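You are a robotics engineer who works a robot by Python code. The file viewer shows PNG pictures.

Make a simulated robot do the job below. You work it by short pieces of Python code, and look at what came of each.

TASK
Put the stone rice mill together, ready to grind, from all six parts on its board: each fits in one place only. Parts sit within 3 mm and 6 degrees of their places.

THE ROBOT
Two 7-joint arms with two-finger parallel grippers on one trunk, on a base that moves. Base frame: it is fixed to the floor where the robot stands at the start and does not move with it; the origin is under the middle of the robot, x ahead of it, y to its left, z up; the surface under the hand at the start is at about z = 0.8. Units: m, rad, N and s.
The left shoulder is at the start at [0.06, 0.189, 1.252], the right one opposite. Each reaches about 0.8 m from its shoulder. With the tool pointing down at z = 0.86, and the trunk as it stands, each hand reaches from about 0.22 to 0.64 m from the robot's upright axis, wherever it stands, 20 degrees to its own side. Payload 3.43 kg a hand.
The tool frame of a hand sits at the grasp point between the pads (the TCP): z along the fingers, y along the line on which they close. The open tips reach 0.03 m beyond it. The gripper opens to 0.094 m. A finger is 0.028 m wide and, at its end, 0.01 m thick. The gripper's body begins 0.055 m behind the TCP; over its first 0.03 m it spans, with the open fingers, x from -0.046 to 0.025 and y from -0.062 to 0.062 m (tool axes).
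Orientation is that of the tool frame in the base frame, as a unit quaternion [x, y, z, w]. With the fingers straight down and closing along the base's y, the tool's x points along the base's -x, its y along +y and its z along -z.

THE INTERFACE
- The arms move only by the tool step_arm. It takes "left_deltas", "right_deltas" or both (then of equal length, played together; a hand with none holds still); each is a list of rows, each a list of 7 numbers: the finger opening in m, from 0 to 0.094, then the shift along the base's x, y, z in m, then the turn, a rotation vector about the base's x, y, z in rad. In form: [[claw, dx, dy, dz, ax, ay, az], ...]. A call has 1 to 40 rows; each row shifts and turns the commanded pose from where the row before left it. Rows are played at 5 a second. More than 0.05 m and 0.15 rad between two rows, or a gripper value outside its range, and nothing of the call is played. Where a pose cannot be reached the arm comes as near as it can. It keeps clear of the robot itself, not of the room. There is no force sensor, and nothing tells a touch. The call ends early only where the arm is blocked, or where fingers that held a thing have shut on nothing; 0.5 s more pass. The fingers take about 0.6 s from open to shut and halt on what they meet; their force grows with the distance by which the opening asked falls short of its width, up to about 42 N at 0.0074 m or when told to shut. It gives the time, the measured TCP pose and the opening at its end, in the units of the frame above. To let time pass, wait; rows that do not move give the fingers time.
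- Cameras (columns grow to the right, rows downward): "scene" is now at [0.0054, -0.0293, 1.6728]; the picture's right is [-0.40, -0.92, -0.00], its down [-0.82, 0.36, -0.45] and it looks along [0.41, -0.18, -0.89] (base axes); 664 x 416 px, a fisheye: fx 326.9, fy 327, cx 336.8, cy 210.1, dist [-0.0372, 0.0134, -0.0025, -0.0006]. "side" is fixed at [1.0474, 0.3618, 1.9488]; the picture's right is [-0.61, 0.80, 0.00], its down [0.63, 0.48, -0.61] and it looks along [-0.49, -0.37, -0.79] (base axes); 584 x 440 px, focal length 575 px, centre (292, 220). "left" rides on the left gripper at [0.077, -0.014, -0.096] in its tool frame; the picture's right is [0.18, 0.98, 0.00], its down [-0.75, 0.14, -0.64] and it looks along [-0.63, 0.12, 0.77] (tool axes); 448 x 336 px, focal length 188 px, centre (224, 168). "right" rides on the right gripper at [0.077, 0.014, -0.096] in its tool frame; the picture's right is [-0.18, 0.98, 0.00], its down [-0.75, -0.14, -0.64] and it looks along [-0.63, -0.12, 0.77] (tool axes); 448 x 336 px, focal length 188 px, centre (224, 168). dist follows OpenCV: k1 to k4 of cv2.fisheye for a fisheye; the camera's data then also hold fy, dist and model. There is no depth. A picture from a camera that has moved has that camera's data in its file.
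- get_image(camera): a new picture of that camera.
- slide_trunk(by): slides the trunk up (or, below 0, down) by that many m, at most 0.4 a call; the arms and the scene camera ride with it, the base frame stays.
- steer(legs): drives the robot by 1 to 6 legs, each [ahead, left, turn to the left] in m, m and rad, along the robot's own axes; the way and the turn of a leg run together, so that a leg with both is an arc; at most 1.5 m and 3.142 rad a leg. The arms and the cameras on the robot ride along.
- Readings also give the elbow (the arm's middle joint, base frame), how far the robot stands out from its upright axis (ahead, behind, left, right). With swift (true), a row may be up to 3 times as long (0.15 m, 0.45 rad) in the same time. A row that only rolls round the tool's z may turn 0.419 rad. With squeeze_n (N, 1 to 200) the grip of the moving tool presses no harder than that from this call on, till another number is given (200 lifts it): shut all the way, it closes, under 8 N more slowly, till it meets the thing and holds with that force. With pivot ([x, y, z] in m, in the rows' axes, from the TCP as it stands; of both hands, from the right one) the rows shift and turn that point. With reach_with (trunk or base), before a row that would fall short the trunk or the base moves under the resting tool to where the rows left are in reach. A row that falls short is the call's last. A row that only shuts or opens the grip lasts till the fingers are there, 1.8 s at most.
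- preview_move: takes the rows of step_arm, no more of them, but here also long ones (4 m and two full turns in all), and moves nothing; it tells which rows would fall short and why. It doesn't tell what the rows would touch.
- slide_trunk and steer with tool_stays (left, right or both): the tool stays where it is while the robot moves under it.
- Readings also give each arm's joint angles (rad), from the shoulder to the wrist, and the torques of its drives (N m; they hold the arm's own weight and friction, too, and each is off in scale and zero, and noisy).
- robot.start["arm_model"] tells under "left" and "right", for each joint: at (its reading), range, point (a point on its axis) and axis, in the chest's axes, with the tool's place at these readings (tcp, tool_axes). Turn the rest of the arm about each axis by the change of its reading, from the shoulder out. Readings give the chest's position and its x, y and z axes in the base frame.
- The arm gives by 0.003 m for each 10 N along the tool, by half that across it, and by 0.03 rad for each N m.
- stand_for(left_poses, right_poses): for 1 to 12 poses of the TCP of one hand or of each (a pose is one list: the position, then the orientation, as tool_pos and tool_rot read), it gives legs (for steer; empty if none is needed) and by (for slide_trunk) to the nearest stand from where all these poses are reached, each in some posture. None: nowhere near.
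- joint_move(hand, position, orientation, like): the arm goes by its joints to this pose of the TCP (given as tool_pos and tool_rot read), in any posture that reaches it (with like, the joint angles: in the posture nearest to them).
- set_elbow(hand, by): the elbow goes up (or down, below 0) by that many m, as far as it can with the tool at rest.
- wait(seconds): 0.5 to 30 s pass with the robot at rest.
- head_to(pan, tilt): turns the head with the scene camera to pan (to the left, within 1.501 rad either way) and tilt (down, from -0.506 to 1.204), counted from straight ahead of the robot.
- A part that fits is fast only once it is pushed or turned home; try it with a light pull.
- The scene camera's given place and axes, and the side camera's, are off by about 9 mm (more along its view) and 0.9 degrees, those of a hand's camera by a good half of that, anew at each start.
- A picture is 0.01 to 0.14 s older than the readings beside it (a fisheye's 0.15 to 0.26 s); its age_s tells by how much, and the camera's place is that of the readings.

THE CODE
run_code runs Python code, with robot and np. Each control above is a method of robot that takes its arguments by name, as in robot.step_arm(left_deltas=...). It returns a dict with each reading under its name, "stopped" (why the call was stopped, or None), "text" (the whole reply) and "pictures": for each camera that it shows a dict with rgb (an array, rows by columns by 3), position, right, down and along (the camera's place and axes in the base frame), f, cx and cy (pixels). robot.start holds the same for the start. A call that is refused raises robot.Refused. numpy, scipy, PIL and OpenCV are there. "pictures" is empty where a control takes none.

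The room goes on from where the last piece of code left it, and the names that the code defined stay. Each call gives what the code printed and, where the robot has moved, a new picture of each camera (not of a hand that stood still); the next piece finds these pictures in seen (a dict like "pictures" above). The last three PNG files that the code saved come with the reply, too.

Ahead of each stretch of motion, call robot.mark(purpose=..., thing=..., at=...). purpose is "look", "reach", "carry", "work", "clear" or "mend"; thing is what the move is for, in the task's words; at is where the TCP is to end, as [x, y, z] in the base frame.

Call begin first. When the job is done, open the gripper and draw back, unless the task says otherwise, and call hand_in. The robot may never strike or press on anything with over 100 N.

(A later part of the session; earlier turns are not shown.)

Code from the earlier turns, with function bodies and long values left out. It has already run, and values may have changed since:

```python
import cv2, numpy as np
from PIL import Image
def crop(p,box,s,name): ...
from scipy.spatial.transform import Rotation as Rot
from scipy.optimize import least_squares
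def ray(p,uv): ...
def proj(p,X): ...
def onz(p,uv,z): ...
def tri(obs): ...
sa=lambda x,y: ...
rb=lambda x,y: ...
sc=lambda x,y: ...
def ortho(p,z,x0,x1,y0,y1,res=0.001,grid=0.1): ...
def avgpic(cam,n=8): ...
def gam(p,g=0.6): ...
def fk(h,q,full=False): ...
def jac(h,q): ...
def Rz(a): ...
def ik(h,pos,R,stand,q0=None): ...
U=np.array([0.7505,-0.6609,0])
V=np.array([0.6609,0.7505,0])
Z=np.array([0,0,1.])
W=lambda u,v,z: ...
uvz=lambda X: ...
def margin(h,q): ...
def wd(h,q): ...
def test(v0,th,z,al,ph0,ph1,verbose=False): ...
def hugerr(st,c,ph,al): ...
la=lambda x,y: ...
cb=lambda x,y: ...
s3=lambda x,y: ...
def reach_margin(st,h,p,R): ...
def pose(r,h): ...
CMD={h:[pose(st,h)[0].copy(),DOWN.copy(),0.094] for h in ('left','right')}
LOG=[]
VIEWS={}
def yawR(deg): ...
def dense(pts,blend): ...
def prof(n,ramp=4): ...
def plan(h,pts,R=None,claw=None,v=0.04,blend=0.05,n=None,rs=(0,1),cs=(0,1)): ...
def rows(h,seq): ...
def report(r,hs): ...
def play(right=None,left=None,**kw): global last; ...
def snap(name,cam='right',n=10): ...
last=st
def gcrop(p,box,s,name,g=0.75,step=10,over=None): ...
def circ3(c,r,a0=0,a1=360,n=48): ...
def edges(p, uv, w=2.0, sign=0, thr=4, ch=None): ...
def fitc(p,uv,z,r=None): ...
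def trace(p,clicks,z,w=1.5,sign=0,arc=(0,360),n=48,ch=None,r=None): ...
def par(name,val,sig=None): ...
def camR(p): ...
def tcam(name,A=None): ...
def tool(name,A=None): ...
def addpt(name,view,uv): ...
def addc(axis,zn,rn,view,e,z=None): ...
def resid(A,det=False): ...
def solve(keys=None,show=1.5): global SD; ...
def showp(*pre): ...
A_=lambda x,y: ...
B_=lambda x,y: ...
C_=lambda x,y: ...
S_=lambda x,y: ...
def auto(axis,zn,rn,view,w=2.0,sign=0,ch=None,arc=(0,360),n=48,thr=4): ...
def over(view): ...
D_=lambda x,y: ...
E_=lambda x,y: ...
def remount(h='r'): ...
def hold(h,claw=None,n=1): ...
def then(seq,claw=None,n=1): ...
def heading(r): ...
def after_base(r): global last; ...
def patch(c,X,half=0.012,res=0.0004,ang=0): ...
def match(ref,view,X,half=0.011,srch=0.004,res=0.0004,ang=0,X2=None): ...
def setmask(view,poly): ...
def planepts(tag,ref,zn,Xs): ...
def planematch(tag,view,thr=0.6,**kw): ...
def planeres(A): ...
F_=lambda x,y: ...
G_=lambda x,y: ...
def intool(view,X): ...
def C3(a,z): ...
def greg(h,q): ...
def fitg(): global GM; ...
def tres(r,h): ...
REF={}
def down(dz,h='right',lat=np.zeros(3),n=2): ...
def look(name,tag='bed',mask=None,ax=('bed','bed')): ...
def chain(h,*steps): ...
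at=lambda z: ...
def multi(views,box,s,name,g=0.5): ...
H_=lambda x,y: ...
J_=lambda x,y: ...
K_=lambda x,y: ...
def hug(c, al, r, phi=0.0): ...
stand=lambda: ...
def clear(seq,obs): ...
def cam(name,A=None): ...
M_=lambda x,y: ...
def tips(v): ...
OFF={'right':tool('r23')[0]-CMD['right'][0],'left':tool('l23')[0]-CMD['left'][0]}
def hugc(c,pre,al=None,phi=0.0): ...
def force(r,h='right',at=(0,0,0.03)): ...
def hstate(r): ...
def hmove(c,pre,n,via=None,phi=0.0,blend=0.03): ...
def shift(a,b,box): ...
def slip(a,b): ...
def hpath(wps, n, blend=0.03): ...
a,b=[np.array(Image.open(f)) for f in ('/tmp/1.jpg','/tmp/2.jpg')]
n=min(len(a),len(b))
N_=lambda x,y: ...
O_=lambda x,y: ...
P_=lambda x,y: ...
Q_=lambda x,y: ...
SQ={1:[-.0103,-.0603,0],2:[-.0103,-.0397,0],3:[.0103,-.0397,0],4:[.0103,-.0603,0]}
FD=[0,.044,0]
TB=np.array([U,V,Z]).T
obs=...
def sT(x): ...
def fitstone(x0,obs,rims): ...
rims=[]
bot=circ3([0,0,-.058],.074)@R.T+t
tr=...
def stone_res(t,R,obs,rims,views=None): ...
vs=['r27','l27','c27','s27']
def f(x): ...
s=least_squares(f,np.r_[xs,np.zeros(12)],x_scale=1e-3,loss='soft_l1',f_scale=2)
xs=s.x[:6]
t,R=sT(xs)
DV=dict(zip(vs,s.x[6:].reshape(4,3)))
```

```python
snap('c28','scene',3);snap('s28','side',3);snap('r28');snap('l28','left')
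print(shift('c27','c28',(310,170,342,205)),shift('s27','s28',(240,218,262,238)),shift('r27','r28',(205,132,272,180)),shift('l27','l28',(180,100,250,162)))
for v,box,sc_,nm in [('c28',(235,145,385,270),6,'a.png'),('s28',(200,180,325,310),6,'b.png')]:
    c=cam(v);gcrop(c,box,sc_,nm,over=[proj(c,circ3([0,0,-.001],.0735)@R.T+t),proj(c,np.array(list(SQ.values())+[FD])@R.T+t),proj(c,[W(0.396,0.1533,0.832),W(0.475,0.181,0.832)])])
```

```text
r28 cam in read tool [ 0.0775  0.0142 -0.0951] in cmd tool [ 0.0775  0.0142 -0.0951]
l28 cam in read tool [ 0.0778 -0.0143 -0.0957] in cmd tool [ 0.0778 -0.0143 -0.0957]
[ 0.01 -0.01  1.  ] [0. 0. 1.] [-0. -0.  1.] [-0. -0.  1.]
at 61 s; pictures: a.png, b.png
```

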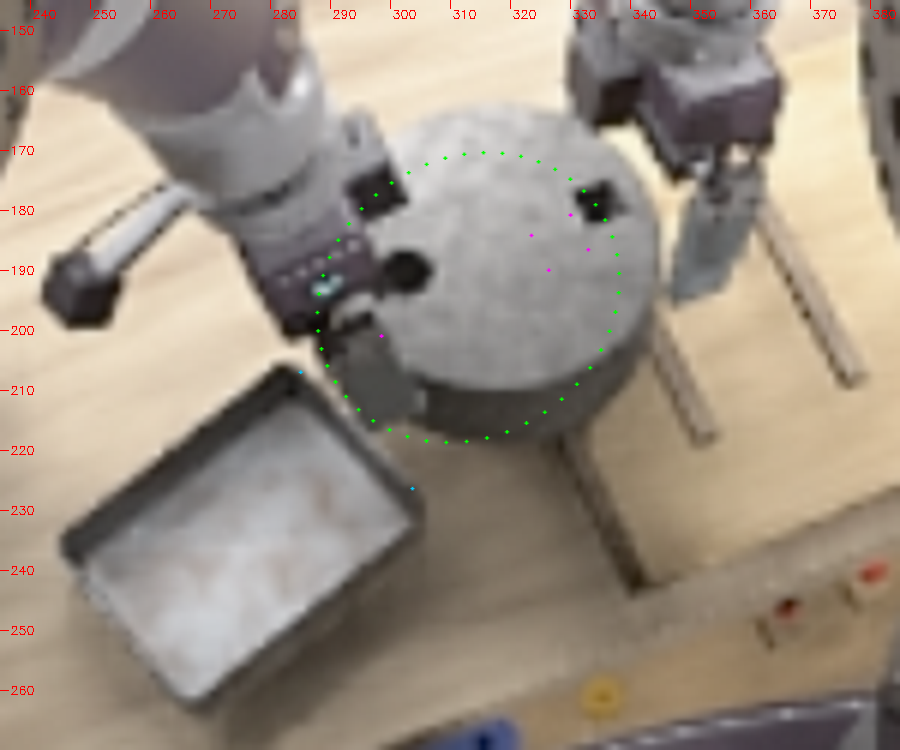

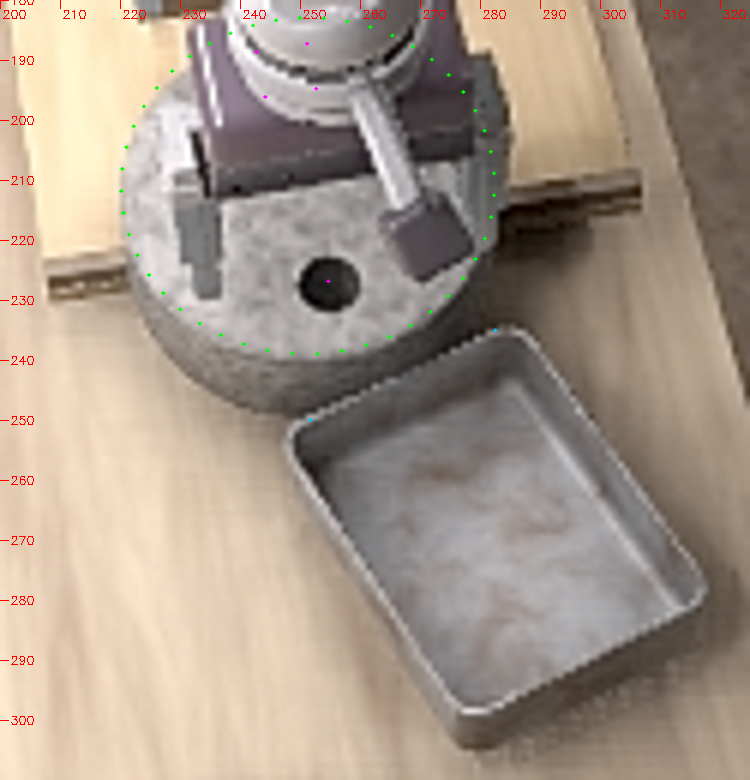

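```python
robot.mark(purpose='mend',thing='runner stone',at=[float(a) for a in CMD['right'][0]])
last=robot.wait(seconds=0.5);report(last,CMD)
snap('c28','scene',3);snap('s28','side',3);snap('r28');snap('l28','left')
print(shift('s27','s28',(240,218,262,238)),shift('r27','r28',(205,132,272,180)),shift('l27','l28',(180,100,250,162)),'tray',shift('s0','s28',(262,255,322,306)))
for v,box,sc_,nm in [('c28',(235,145,385,270),5.6,'a.png'),('r28',(140,60,350,220),6.5,'b.png'),('l28',(100,20,320,220),6,'c.png')]:
    c=cam(v);gcrop(c,box,sc_,nm,over=[proj(c,circ3([0,0,-.001],.0735)@R.T+t),proj(c,np.array(list(SQ.values())+[FD])@R.T+t),proj(c,[W(0.396,0.1533,0.832),W(0.475,0.181,0.832)])])
```

```text
t 61.8 stopped None chest [0.1837, 0.1701, 1.2492]
left pos [ 0.4448 -0.1839  0.931 ] -cmd mm [ 1.6  0.2 -0.5] rot mrad [-10.7   8.2  -3.5] gap 0.094 
  q [-0.6, 0.888, 0.449, 1.288, 0.305, 0.45, -1.23] tau [1.26, -14.41, -10.21, -2.89, 0.11, -0.07, -0.07]
right pos [ 0.3478 -0.3005  0.9324] -cmd mm [ 2.  -0.3  0. ] rot mrad [11.7 -5.6 -3.4] gap 0.093 
  q [0.241, 0.661, 0.675, 1.457, 0.384, 0.419, -2.178] tau [0.39, -13.53, -9.14, -1.66, 0.17, 0.21, -0.08]
r28 cam in read tool [ 0.0767  0.0158 -0.0948] in cmd tool [ 0.0767  0.0141 -0.0937]
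l28 cam in read tool [ 0.0756 -0.0147 -0.095 ] in cmd tool [ 0.0781 -0.0133 -0.0936]
[0.1  1.52 0.97] [ 1.4  -1.2   0.93] [ 1.03 -6.42  0.97] tray [-0.    0.05  0.96]
at 62 s; pictures: scene, side, a.png, b.png, c.png
```

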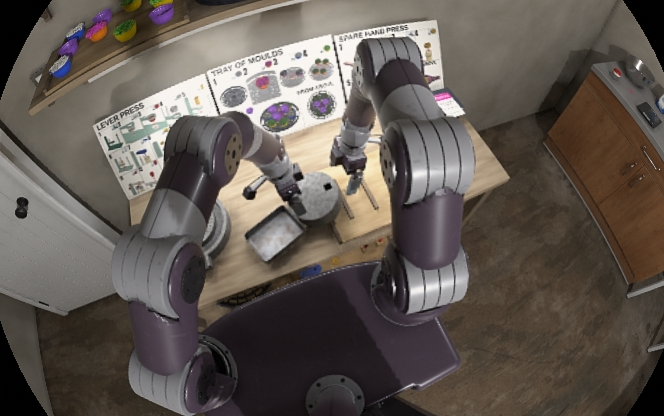

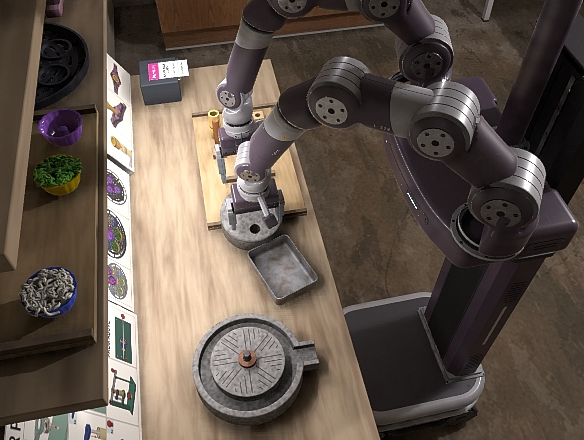

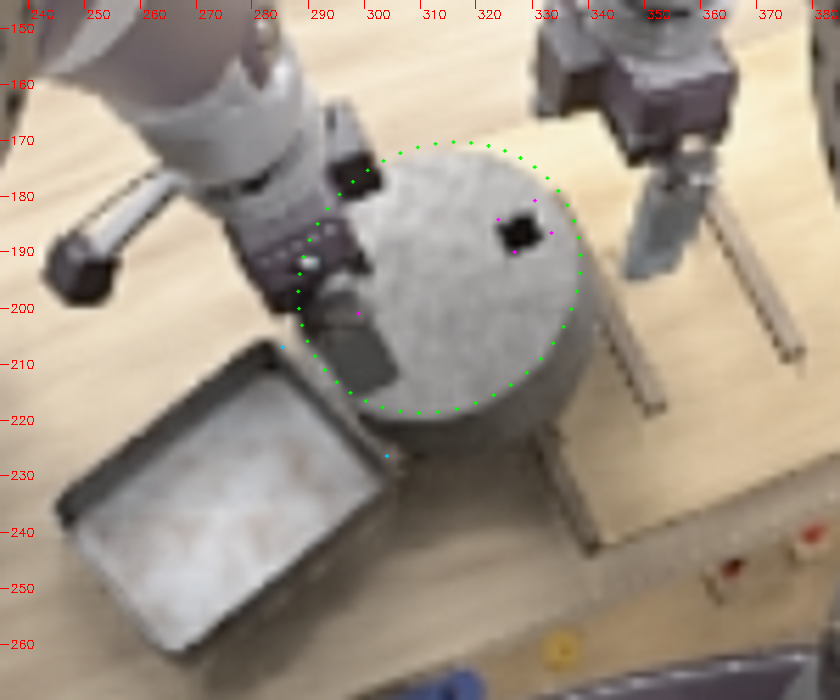

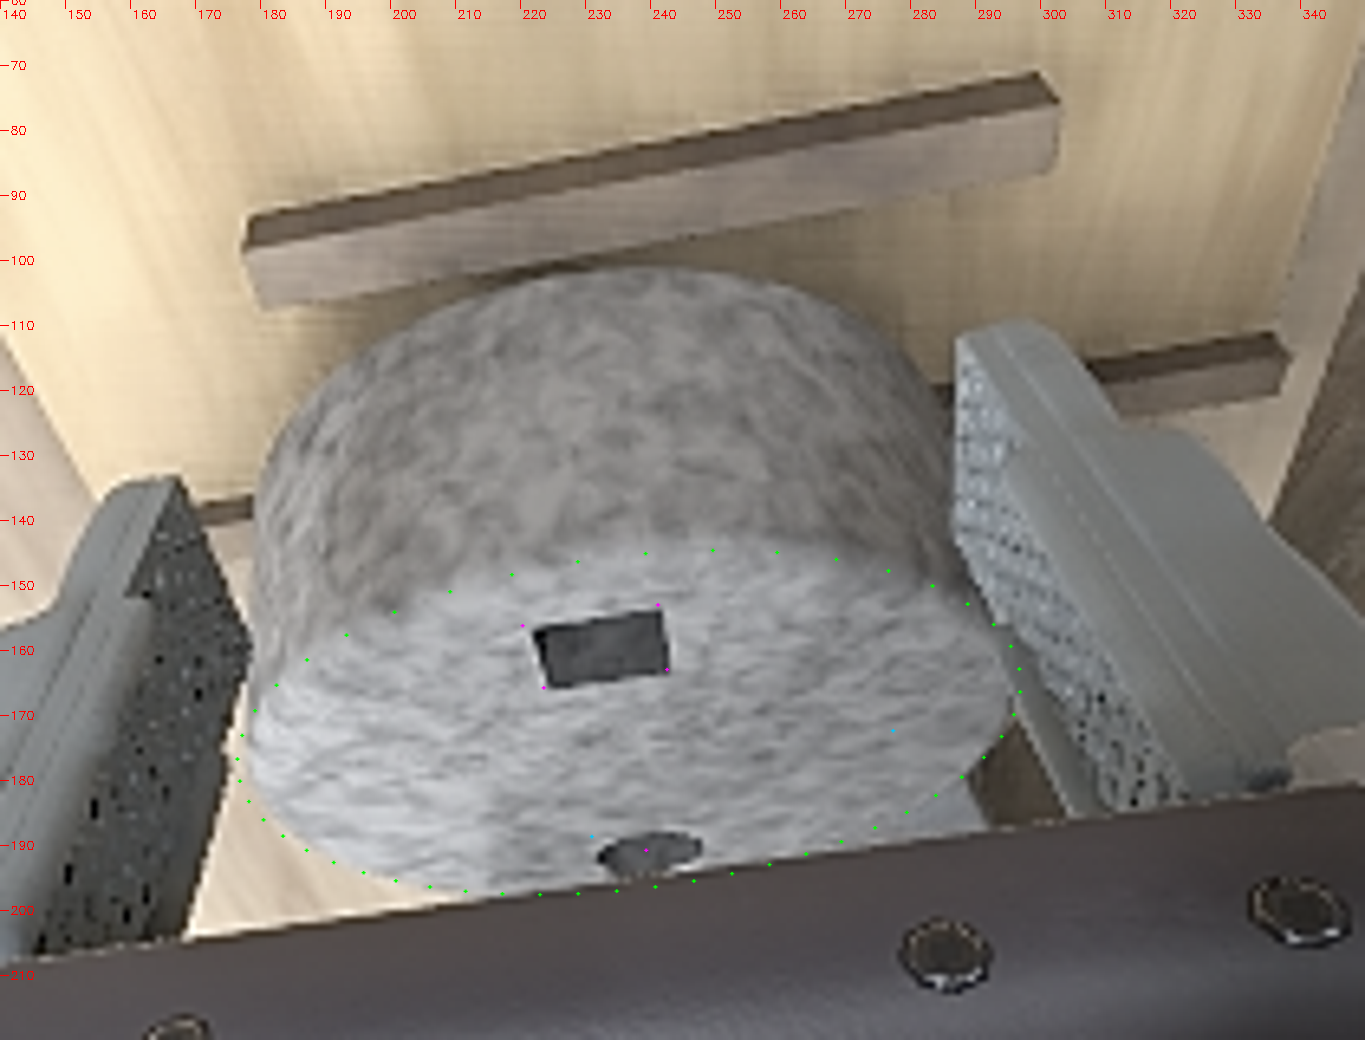

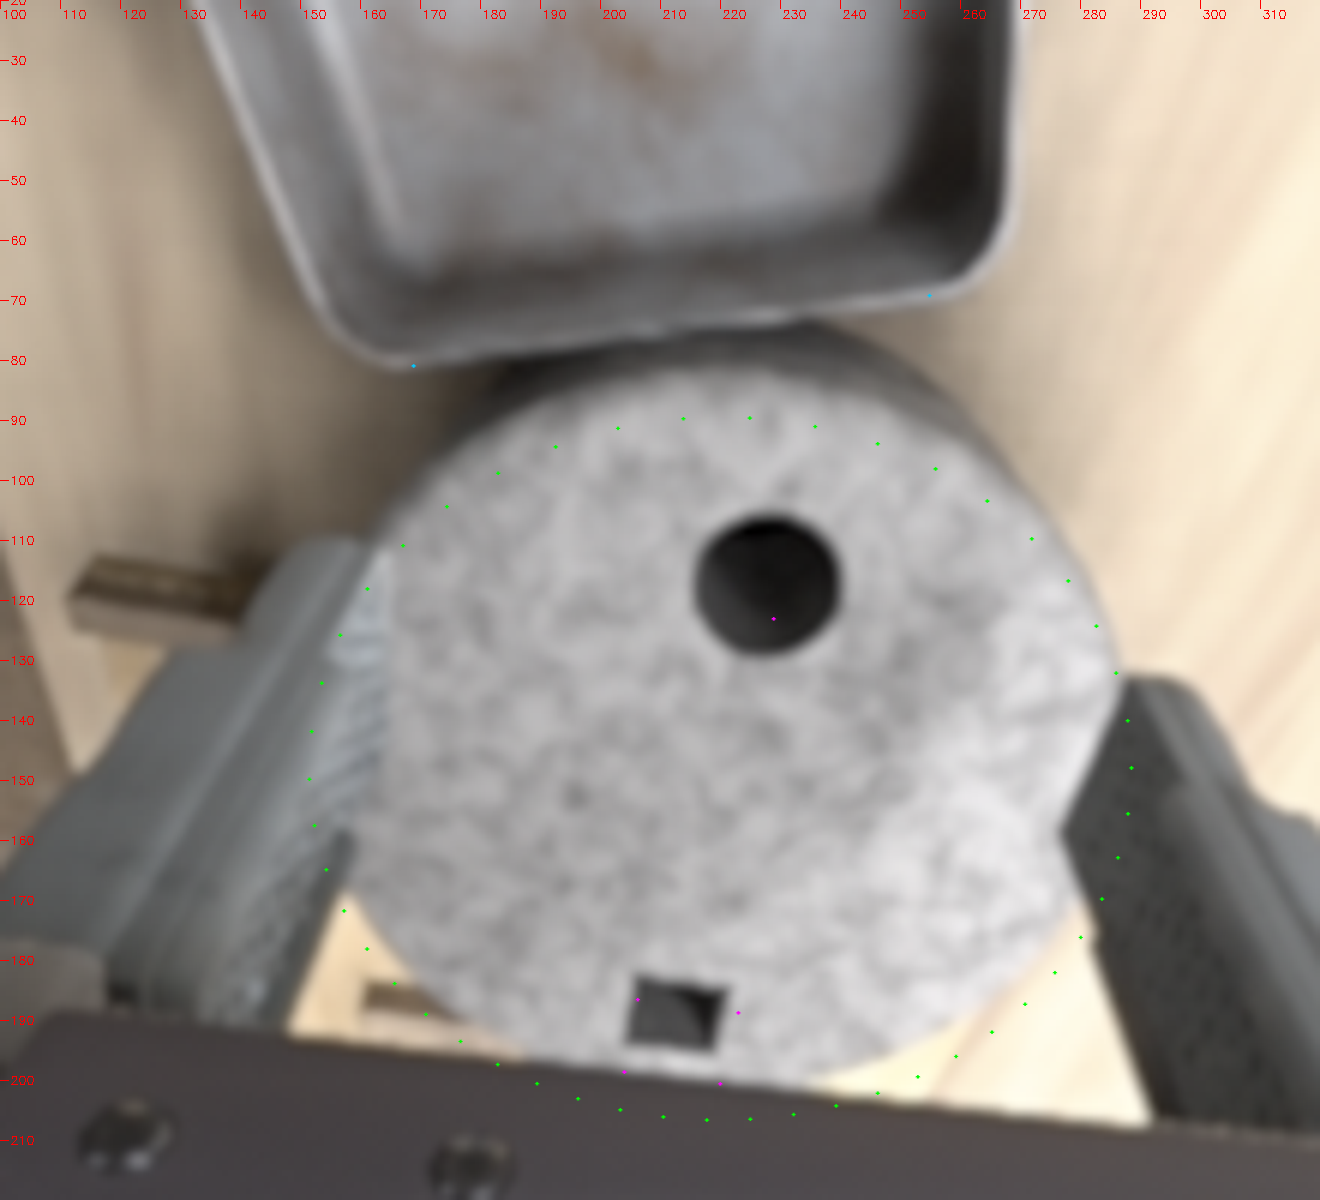

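```python
obs=[('r28',SQ[1],N_(663,608),.3),('r28',SQ[2],N_(672,673),.3),('r28',SQ[3],N_(549,690),.3),('r28',SQ[4],N_(529,629),.3),('r28',FD,N_(650,853),.5),
('l28',FD,O_(767,586),.4),('l28',SQ[2],O_(637,973),.5),('l28',SQ[3],O_(733,986),.5),('l28',SQ[1],O_(622,1042),.5),('l28',SQ[4],O_(715,1053),.5),('c28',[0,-.05,0],P_(520,232),.6),('s28',FD,np.array(Q_(1135,254))+[.1,1.52],.4)]
xs=fitstone(xs,obs,[]);t,R=sT(xs);rims=[]
for v,arc in [('l28',(-65,-25)),('l28',(-150,-120)),('r28',(10,50)),('r28',(165,180)),('c28',(-50,40)),('s28',(-40,10))]:
    c=cam(v);e=edges(c,proj(c,circ3([0,0,-.001],.0735,*arc,12)@R.T+t),3,ch=(1,0,-1),thr=2)
    if len(e)>2: rims.append((v,e,-.001,.0729,0.001 if v[0] in 'rl' else 0.002))
vs=['r28','l28','c28','s28']
def f(x):
    t,R=sT(x);return np.concatenate([stone_res(t+x[6+3*i:9+3*i],R,obs,rims,[v]) for i,v in enumerate(vs)]+[x[6:]/np.repeat([.0015,.0015,.003,.001],3)])
s=least_squares(f,np.r_[xs,np.zeros(12)],x_scale=1e-3,loss='soft_l1',f_scale=2);print(np.sqrt(np.mean(s.fun**2)))
xs=s.x[:6];t,R=sT(xs);print(uvz(t),np.degrees(uvz(xs[3:])));DV=dict(zip(vs,s.x[6:].reshape(4,3)));print({v:(uvz(d)*1000).round(1) for v,d in DV.items()})
bot=circ3([0,0,-.058],.073)@R.T+t;print('lowest',uvz(bot[bot[:,2].argmin()]))
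for v,h in (('r28','right'),('l28','left')):
    p,Rm=pose(last,h);print(v,uvz(tool(v)[0]),uvz(p))
    CMD[h]=[(tool(v)[0]-DV[v])*0.75+p*0.25,Rot.from_matrix([Rm,tool(v)[1]]).mean().as_matrix(),0.094];OFF[h]=np.zeros(3)
def handpose(h,tip,al,g=V):
    d=g if h=='right' else -g;al=np.radians(al)
    z=d*np.cos(al)-Z*np.sin(al); x=-(d*np.sin(al)+Z*np.cos(al));return np.array(tip)-0.03*z+0.014*x,np.stack([x,np.cross(z,x),z],1)
for d in (0.020,0.023,0.026):
    for gapv in (0,0.005):
        tip=t+R@[0,0.0580+gapv,-d];p,Rm=handpose('left',tip,70)
        E=uvz(np.array([[x,y,.03] for x in np.linspace(-.014,.014,29) for y in (-.057,-.047,-.04)])@Rm.T+p)
        rim=0.1533+(E[:,0]-0.396)*0.35;m=np.abs(E[:,1]-rim)<0.003
        print(d,gapv,uvz(tip),'lowest over rim',E[m,2].min() if m.any() else None)
```

```text
rms 1.12 sd [ 0.3  0.3  0.3 12.8 13.8  5.1]
0.5652648153164878
[0.4596 0.102  0.8729] [-12.9205   0.325    0.2112]
{'r28': array([-0.4,  0.5,  0.7]), 'l28': array([-1.8, -0.2, -0.8]), 'c28': array([-0.4, -0.7, -0.2]), 's28': array([ 1. , -0.1,  0.1])}
lowest [0.459  0.1602 0.8   ]
r28 [0.4588 0.0049 0.9311] [0.4596 0.0043 0.9324]
l28 [0.4547 0.1553 0.9304] [0.4554 0.156  0.931 ]
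0.02 0 [0.4592 0.1541 0.8404] lowest over rim 0.8366674467163007
0.02 0.005 [0.4592 0.1589 0.8393] lowest over rim 0.8376016303267794
0.023 0 [0.4592 0.1534 0.8375] lowest over rim 0.8337434482043393
0.023 0.005 [0.4592 0.1583 0.8364] lowest over rim 0.8343356116714924
0.026 0 [0.4592 0.1527 0.8346] lowest over rim 0.8304774295490521
0.026 0.005 [0.4592 0.1576 0.8335] lowest over rim 0.8310695930162052
at 62 s; pictures: none, as the robot has not moved
```

```python
def tipof(h): p,R_,_=CMD[h];return p+R_@[-.014,0,.03]
ST=(t.copy(),R.copy());sp=lambda y,z:ST[0]+ST[1]@[0,y,z]
pr0,Rr=handpose('right',sp(-0.0635,-0.024),76);pr1=handpose('right',sp(-0.0555,-0.024),76)[0]
pl0,Rl=handpose('left',sp(0.0645,0.012),68);pl1=handpose('left',sp(0.0625,-0.0215),68)[0];pl2=handpose('left',sp(0.055,-0.022),68)[0]
robot.mark(purpose='mend',thing='runner stone',at=[float(a) for a in pr1])
for h in CMD: REF[h]=0.5*(REF[h]+tres(last,h))
r=play(chain('right',dict(pts=[pr0],R=Rr,n=8),dict(pts=[pr1],n=2)),chain('left',dict(pts=[pl0,pl1],R=Rl,n=8,rs=(0,.6),blend=0.012),dict(pts=[pl2],n=2)))
Fs=hstate(r);snap('r29');snap('l29','left');snap('s29','side',3);print('tray',shift('s0','s29',(275,272,322,306)))
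gcrop(VIEWS['r29'],(130,90,330,220),6,'a.png',g=0.5);gcrop(VIEWS['l29'],(100,70,320,220),6,'b.png',g=0.5)
```

```text
t 64.0 stopped None chest [0.1836, 0.1699, 1.2492]
right pos [ 0.3566 -0.2887  0.8891] -cmd mm [-2.7 -1.2  1.5] rot mrad [-8.7  2.6  4.2] gap 0.0934 
  q [0.239, 0.761, 0.754, 1.33, 0.6, 0.414, -2.374] tau [-2.51, -13.08, -8.8, -0.7, 0.68, 0.83, 0.08]
left pos [ 0.4605 -0.1711  0.8605] -cmd mm [ 0.3  1.1 -1.2] rot mrad [ 5.7 -3.4  3.6] gap 0.094 
  q [-0.466, 0.929, 0.785, 1.025, 1.004, 0.403, -2.042] tau [-2.23, -14.78, -10.37, -2.71, 0.46, 1.31, -0.02]
right force on tool (u,v,z) [-2.1 -6.8  2.4]
   tip [0.4584 0.0396 0.8632] tip-cmd mm [-1.2 -2.9  1.3] pitch 76.5 rot-cmd [-8. -4.  4.]
left force on tool (u,v,z) [ 2.6  6.1 -1.6]
   tip [0.4587 0.1519 0.8378] tip-cmd mm [-0.5  1.2 -1.4] pitch 68.4 rot-cmd [7. 1. 4.]
r29 cam in read tool [ 0.0742  0.0127 -0.0953] in cmd tool [ 0.0758  0.0138 -0.0979]
l29 cam in read tool [ 0.078  -0.0144 -0.0966] in cmd tool [ 0.0787 -0.0152 -0.0964]
tray [0.01 0.1  0.94]
at 64 s; pictures: scene, right, left, side, a.png, b.png
```

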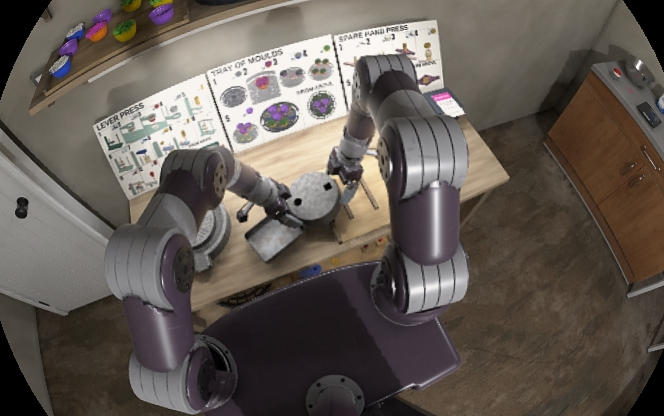

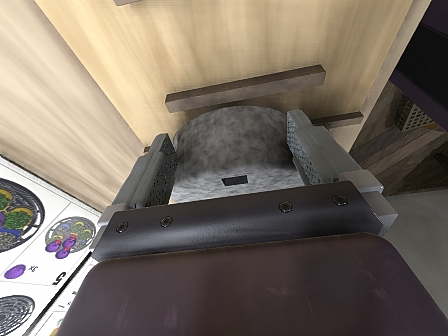

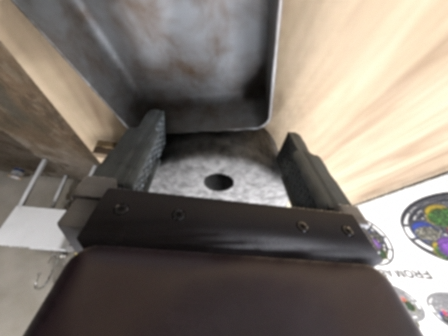

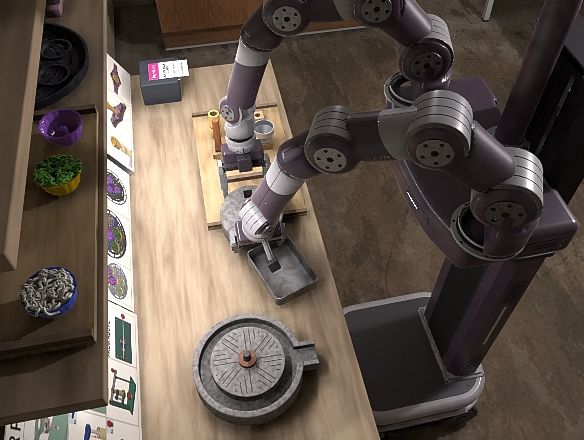

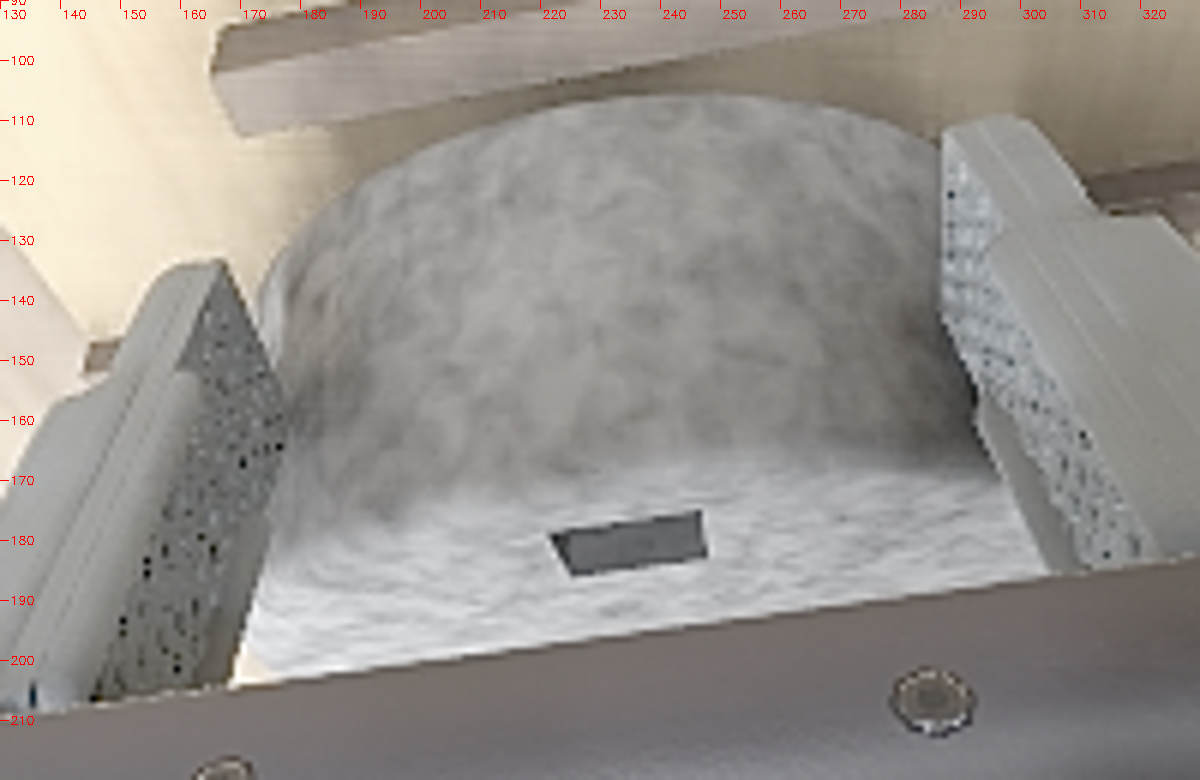

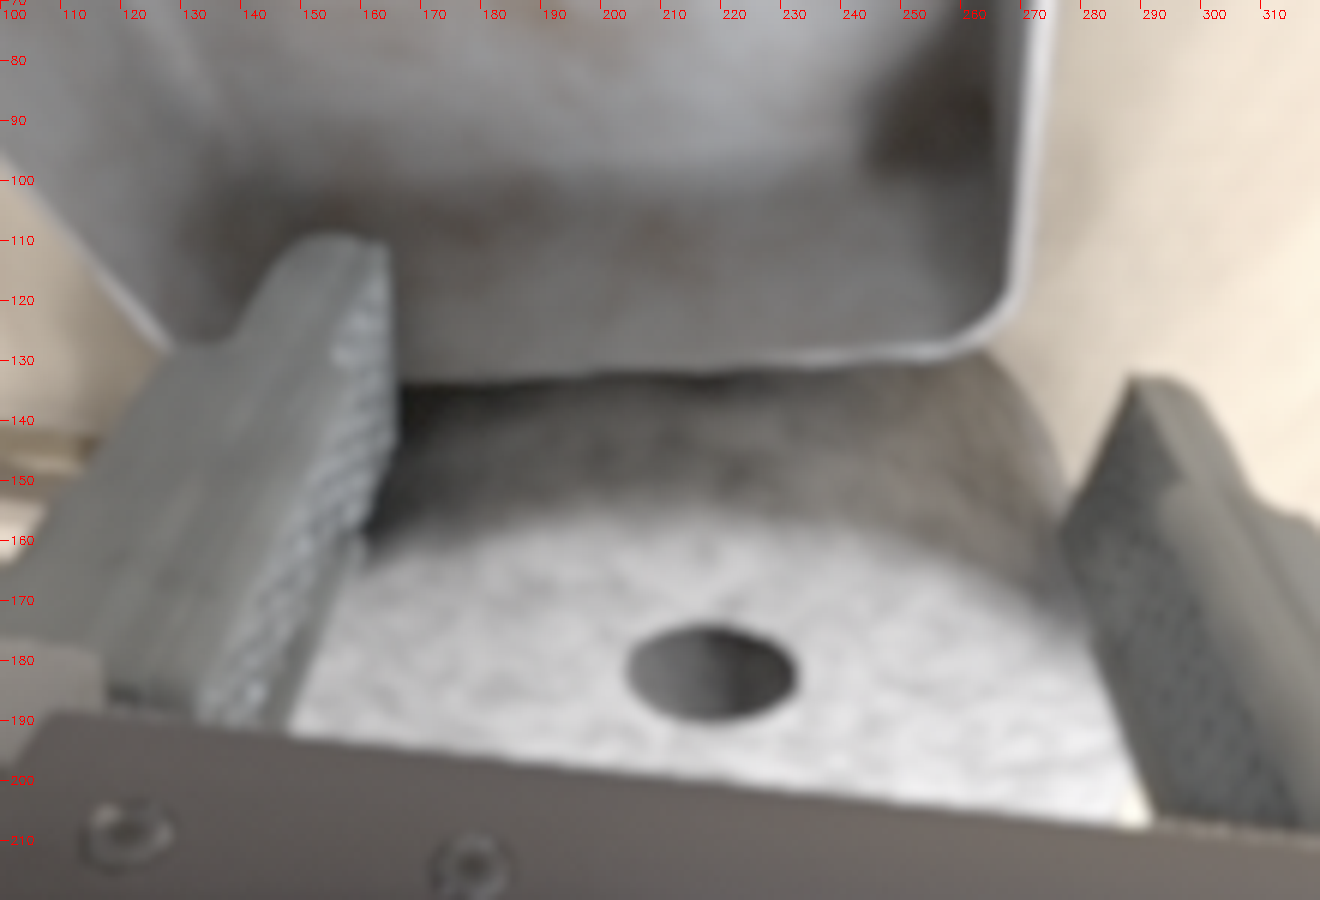

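```python
r=play(hold('right',0.074),hold('left',0.074));Fs=hstate(r)
snap('r30');snap('l30','left')
multi(['r29','r30'],(150,95,310,215),4.6,'a.png');multi(['l29','l30'],(140,95,300,215),4.6,'b.png')
```

```text
t 66.5 stopped None chest [0.1838, 0.1703, 1.2492]
right pos [ 0.355  -0.2931  0.8914] -cmd mm [-4.3 -5.6  3.8] rot mrad [-26.9  11.5  11.7] gap 0.0767 
  q [0.241, 0.761, 0.745, 1.339, 0.569, 0.4, -2.354] tau [-9.31, -10.72, -6.74, -0.14, 2.32, 3.39, 0.35]
left pos [ 0.4644 -0.166   0.8601] -cmd mm [ 4.2  6.2 -1.6] rot mrad [ 23.1 -15.4   7.8] gap 0.078 
  q [-0.464, 0.934, 0.764, 1.049, 0.965, 0.389, -2.004] tau [-11.47, -18.45, -15.58, -6.71, 1.91, 3.57, -0.18]
right force on tool (u,v,z) [ -5.8 -27.6   6.8]
   tip [0.4601 0.0348 0.8651] tip-cmd mm [ 0.4 -7.8  3.2] pitch 77.6 rot-cmd [-28.  -9.  12.]
left force on tool (u,v,z) [ 3.6 28.9 -2. ]
   tip [0.4583 0.1587 0.8369] tip-cmd mm [-0.9  8.  -2.3] pitch 69.6 rot-cmd [27.  4.  8.]
r30 cam in read tool [ 0.0757  0.0151 -0.0947] in cmd tool [ 0.0792  0.0143 -0.1021]
l30 cam in read tool [ 0.0769 -0.0136 -0.097 ] in cmd tool [ 0.0816 -0.0152 -0.1004]
at 67 s; pictures: scene, right, left, side, a.png, b.png
```

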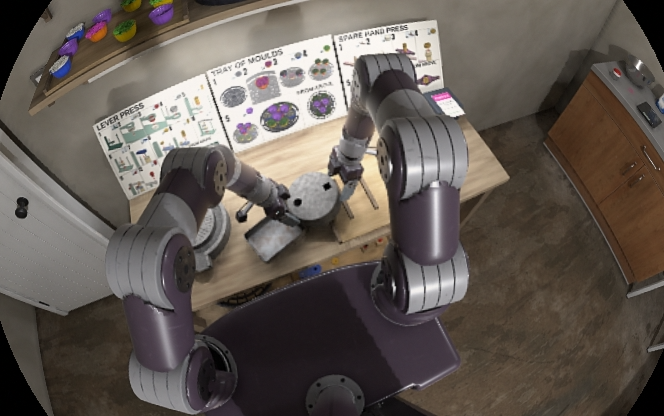

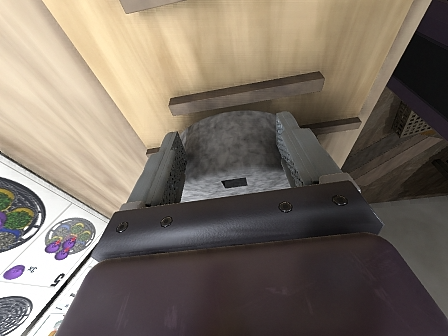

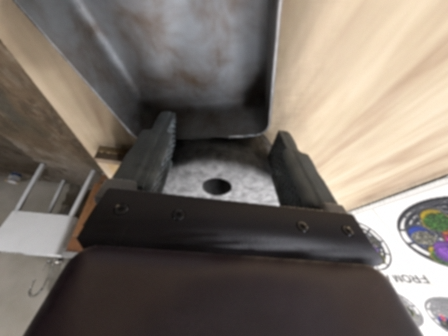

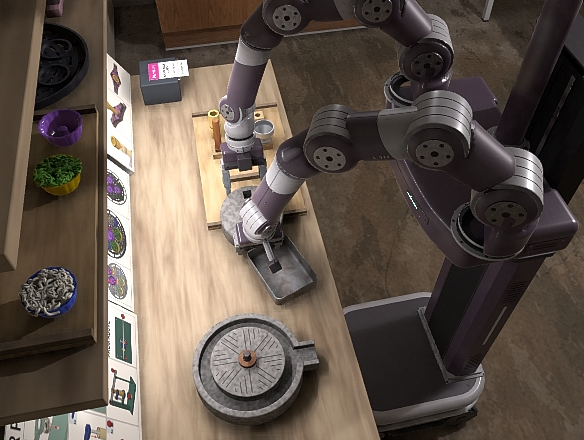

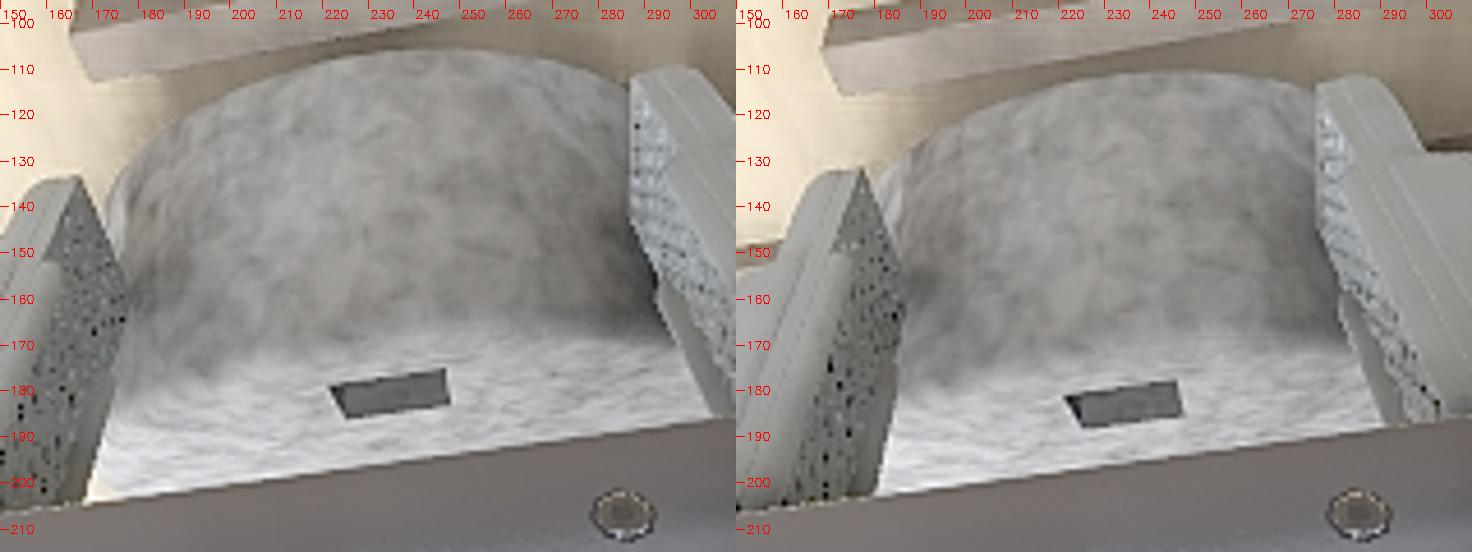

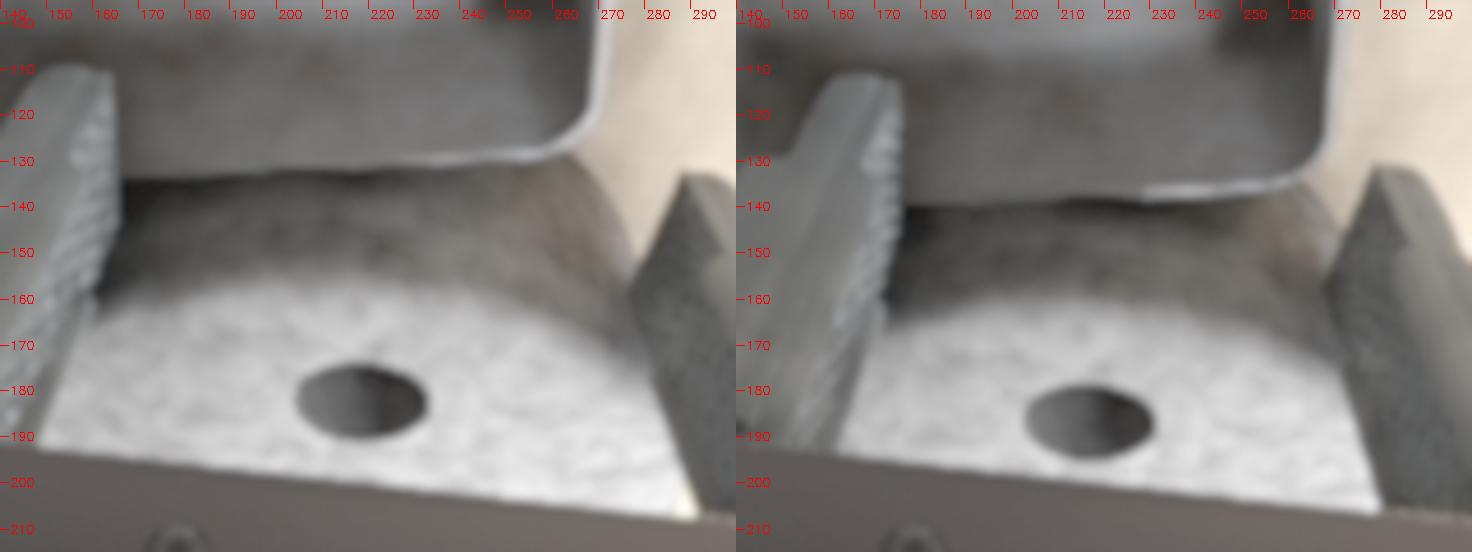

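```python
gcrop(VIEWS['c0'],(170,195,390,295),6,'a.png',g=.55);gcrop(VIEWS['c5'],(205,205,425,305),6,'b.png',g=.55);gcrop(VIEWS['c22'],(160,225,400,335),6,'c.png',g=.55)
print(last['text'])
```

```text
time_s: 66.5
left_tool_pos: [0.4644, -0.166, 0.8601]
left_tool_rot: [0.895, 0.409, -0.162, 0.072]
left_finger_gap: 0.078
left_joint angles: [-0.464, 0.934, 0.764, 1.049, 0.965, 0.389, -2.004]
left_joint torques: [-11.47, -18.45, -15.58, -6.71, 1.91, 3.57, -0.18]
left_elbow: [0.46, 0.0151, 1.2865]
right_tool_pos: [0.355, -0.2931, 0.8914]
right_tool_rot: [-0.415, 0.903, 0.041, 0.1]
right_finger_gap: 0.0767
right_joint angles: [0.241, 0.761, 0.745, 1.339, 0.569, 0.4, -2.354]
right_joint torques: [-9.31, -10.72, -6.74, -0.14, 2.32, 3.39, 0.35]
right_elbow: [0.2617, -0.2302, 1.3422]
left joints allow a turn about the tool's z of: [1.396, -5.411]
right joints allow a turn about the tool's z of: [5.585, -0.698]
trunk travel left (down, up): [-0.822, 0.168]
robot x, y, heading: [0.185, 0.1718, -0.713]
stands out: [0.488, 0.255, 0.276, 0.363]
chest position: [0.1838, 0.1703, 1.2492]
chest axes: [[0.7544, -0.6564, -0.0018], [0.6564, 0.7544, 0.001], [0.0007, -0.002, 1.0]]
head pan, tilt: [-0.414, 1.1]
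at 67 s; pictures: a.png, b.png, c.png
```

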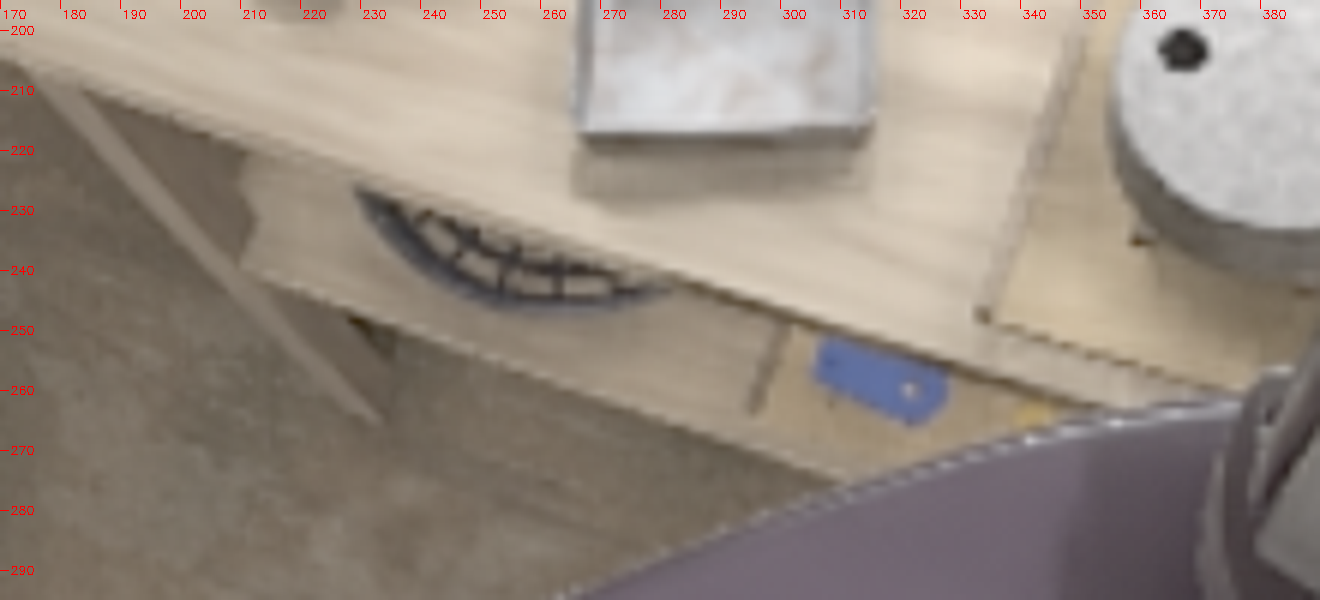

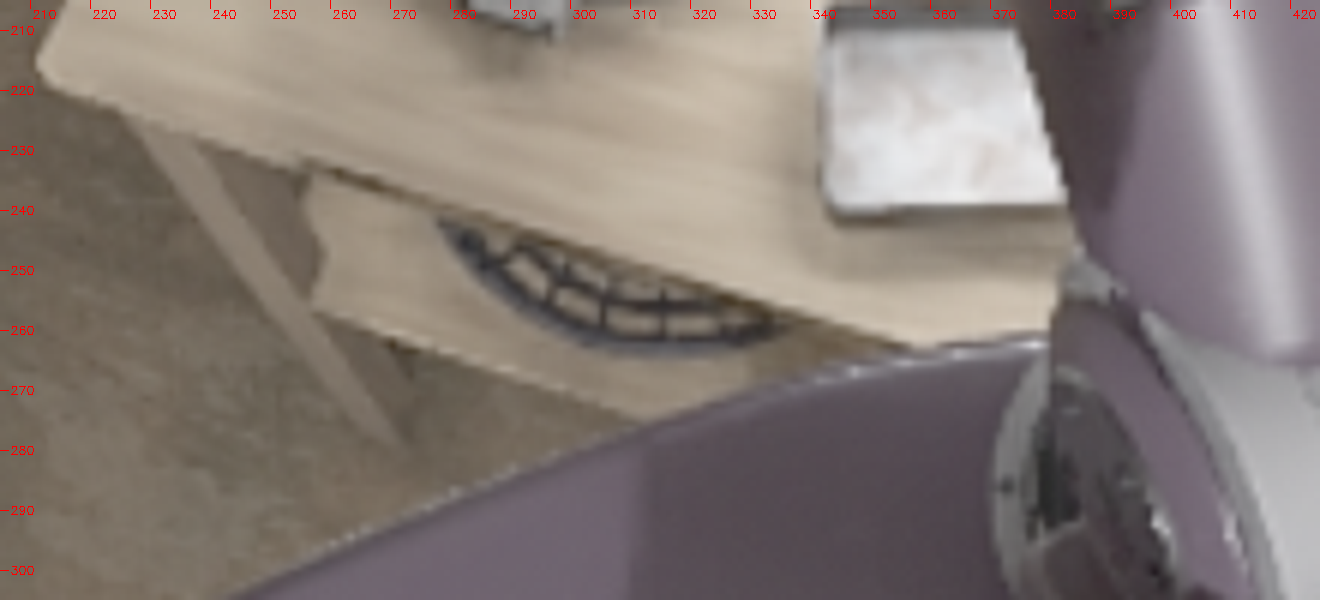

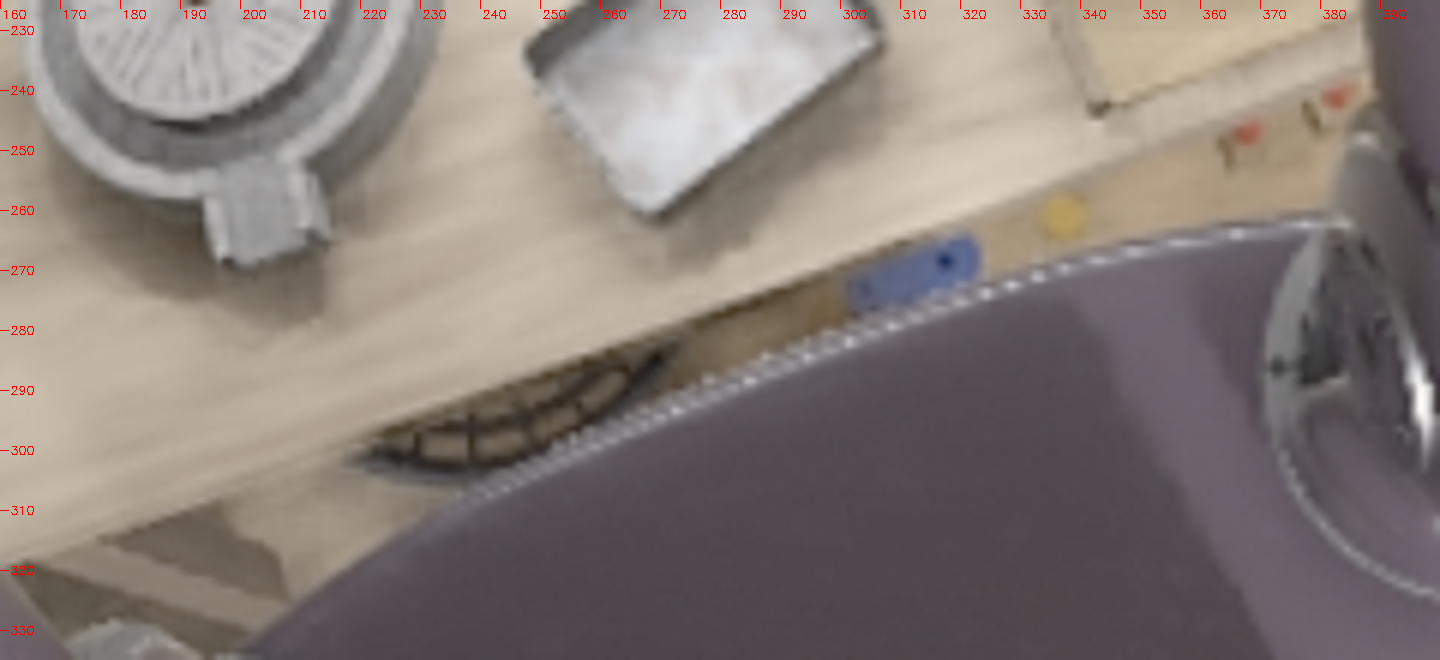

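```python
for nm,a,b in [('shelf corner',(240,268),(310,308)),('shelf notch',(260,215),(328,255)),('foot',(380,424),(404,446))]:
    X,e=tri([(cam('c0'),(170+a[0]/6,195+a[1]/6)),(cam('c5'),(205+b[0]/6,205+b[1]/6))]);print(nm,uvz(X),e)
print('blue',uvz(tri([(cam('c0'),(170+910/6,195+390/6)),(cam('c22'),(160+945/6,225+261/6))])[0]))
print('base',uvz(last['chest position']))
# stiffness fit from the loaded states
idx=[i for i,(l,cm) in enumerate(LOG) if l['time_s'] in (56.6,57.5,58.6,64.0,66.5)];print(idx)
O1={'right':tool('r23')[0]-VIEWS['r23']['cmd'][0],'left':tool('l23')[0]-VIEWS['l23']['cmd'][0]}
Am=[];bm=[]
for i in idx:
    l,cm=LOG[i]
    for h in ('right','left'):
        q=l[h+'_joint angles'];p,Rm=pose(l,h);Q=Rz(-heading(l));o=O1[h] if l['time_s']<60 else 0
        e=np.r_[Q@(p-cm[h][0]-o)/0.001,Q@Rot.from_matrix(Rm@cm[h][1].T).as_rotvec()/0.004]
        Am.append(-jac(h,q)*tres(l,h)/np.array([.001]*3+[.004]*3)[:,None]);bm.append(e)
from scipy.optimize import nnls
CK,rn=nnls(np.vstack(Am),np.concatenate(bm));print('compliance mrad/Nm',CK*1000,'rms',rn/np.sqrt(len(bm)*6))
for a,b in zip(Am,bm): print((a@CK).round(1),b.round(1))
```

```text
shelf corner [0.3235 0.6505 0.4012] [0.0004 0.0004]
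shelf notch [0.3646 0.6518 0.4045] [0.001 0.001]
foot [0.3198 0.6508 0.0266] [0.0013 0.0013]
blue [0.3717 0.1429 0.4721]
base [0.0254 0.2493 1.2492]
[28, 29, 30, 32, 33]
compliance mrad/Nm [ 0.844   0.4062  0.8343  0.3424  6.6879  3.4124 20.3335] rms 2.1324995403190092
[ 0.7 -3.8  0.5 -2.4 -1.7  3. ] [ 0.1 -3.1  1.1 -2.2  0.3  1.2]
[ 0.4  2.8 -1.1  1.4  0.5  0.3] [-1.7  2.8  0.6  2.8  0.1  2.3]
[  2.  -10.3   1.1  -6.4  -4.2   4.3] [  0.4 -10.1   1.5 -10.   -0.2   3.2]
[ 1.5 10.4 -4.1  5.4  1.8 -0.4] [-1.7 10.1  0.9  7.8  0.   2.6]
[ 0.2 -7.9 -0.1 -5.  -2.8  6. ] [ 0.7 -7.  -1.3 -9.6  1.7  5. ]
[-1.7 14.3 -9.1  8.   3.9  0.2] [-2.6 12.6 -8.5 13.8  2.4  4.3]
[ 0.3 -1.5  0.  -0.8 -0.6  0.8] [-1.3 -2.7  1.5 -2.1 -0.9  1. ]
[ 0.6  1.5 -0.6  0.8 -0.7  0.3] [-0.5  1.  -1.2  1.6  0.3  0.9]
[ 1.9 -5.7  0.5 -3.3 -3.   3. ] [ 0.4 -7.1  3.8 -7.  -2.2  2.9]
[ 0.9  7.1 -3.3  3.3 -0.9  1.4] [-0.9  7.4 -1.6  6.9  0.9  1.9]
at 67 s; pictures: none, as the robot has not moved
```

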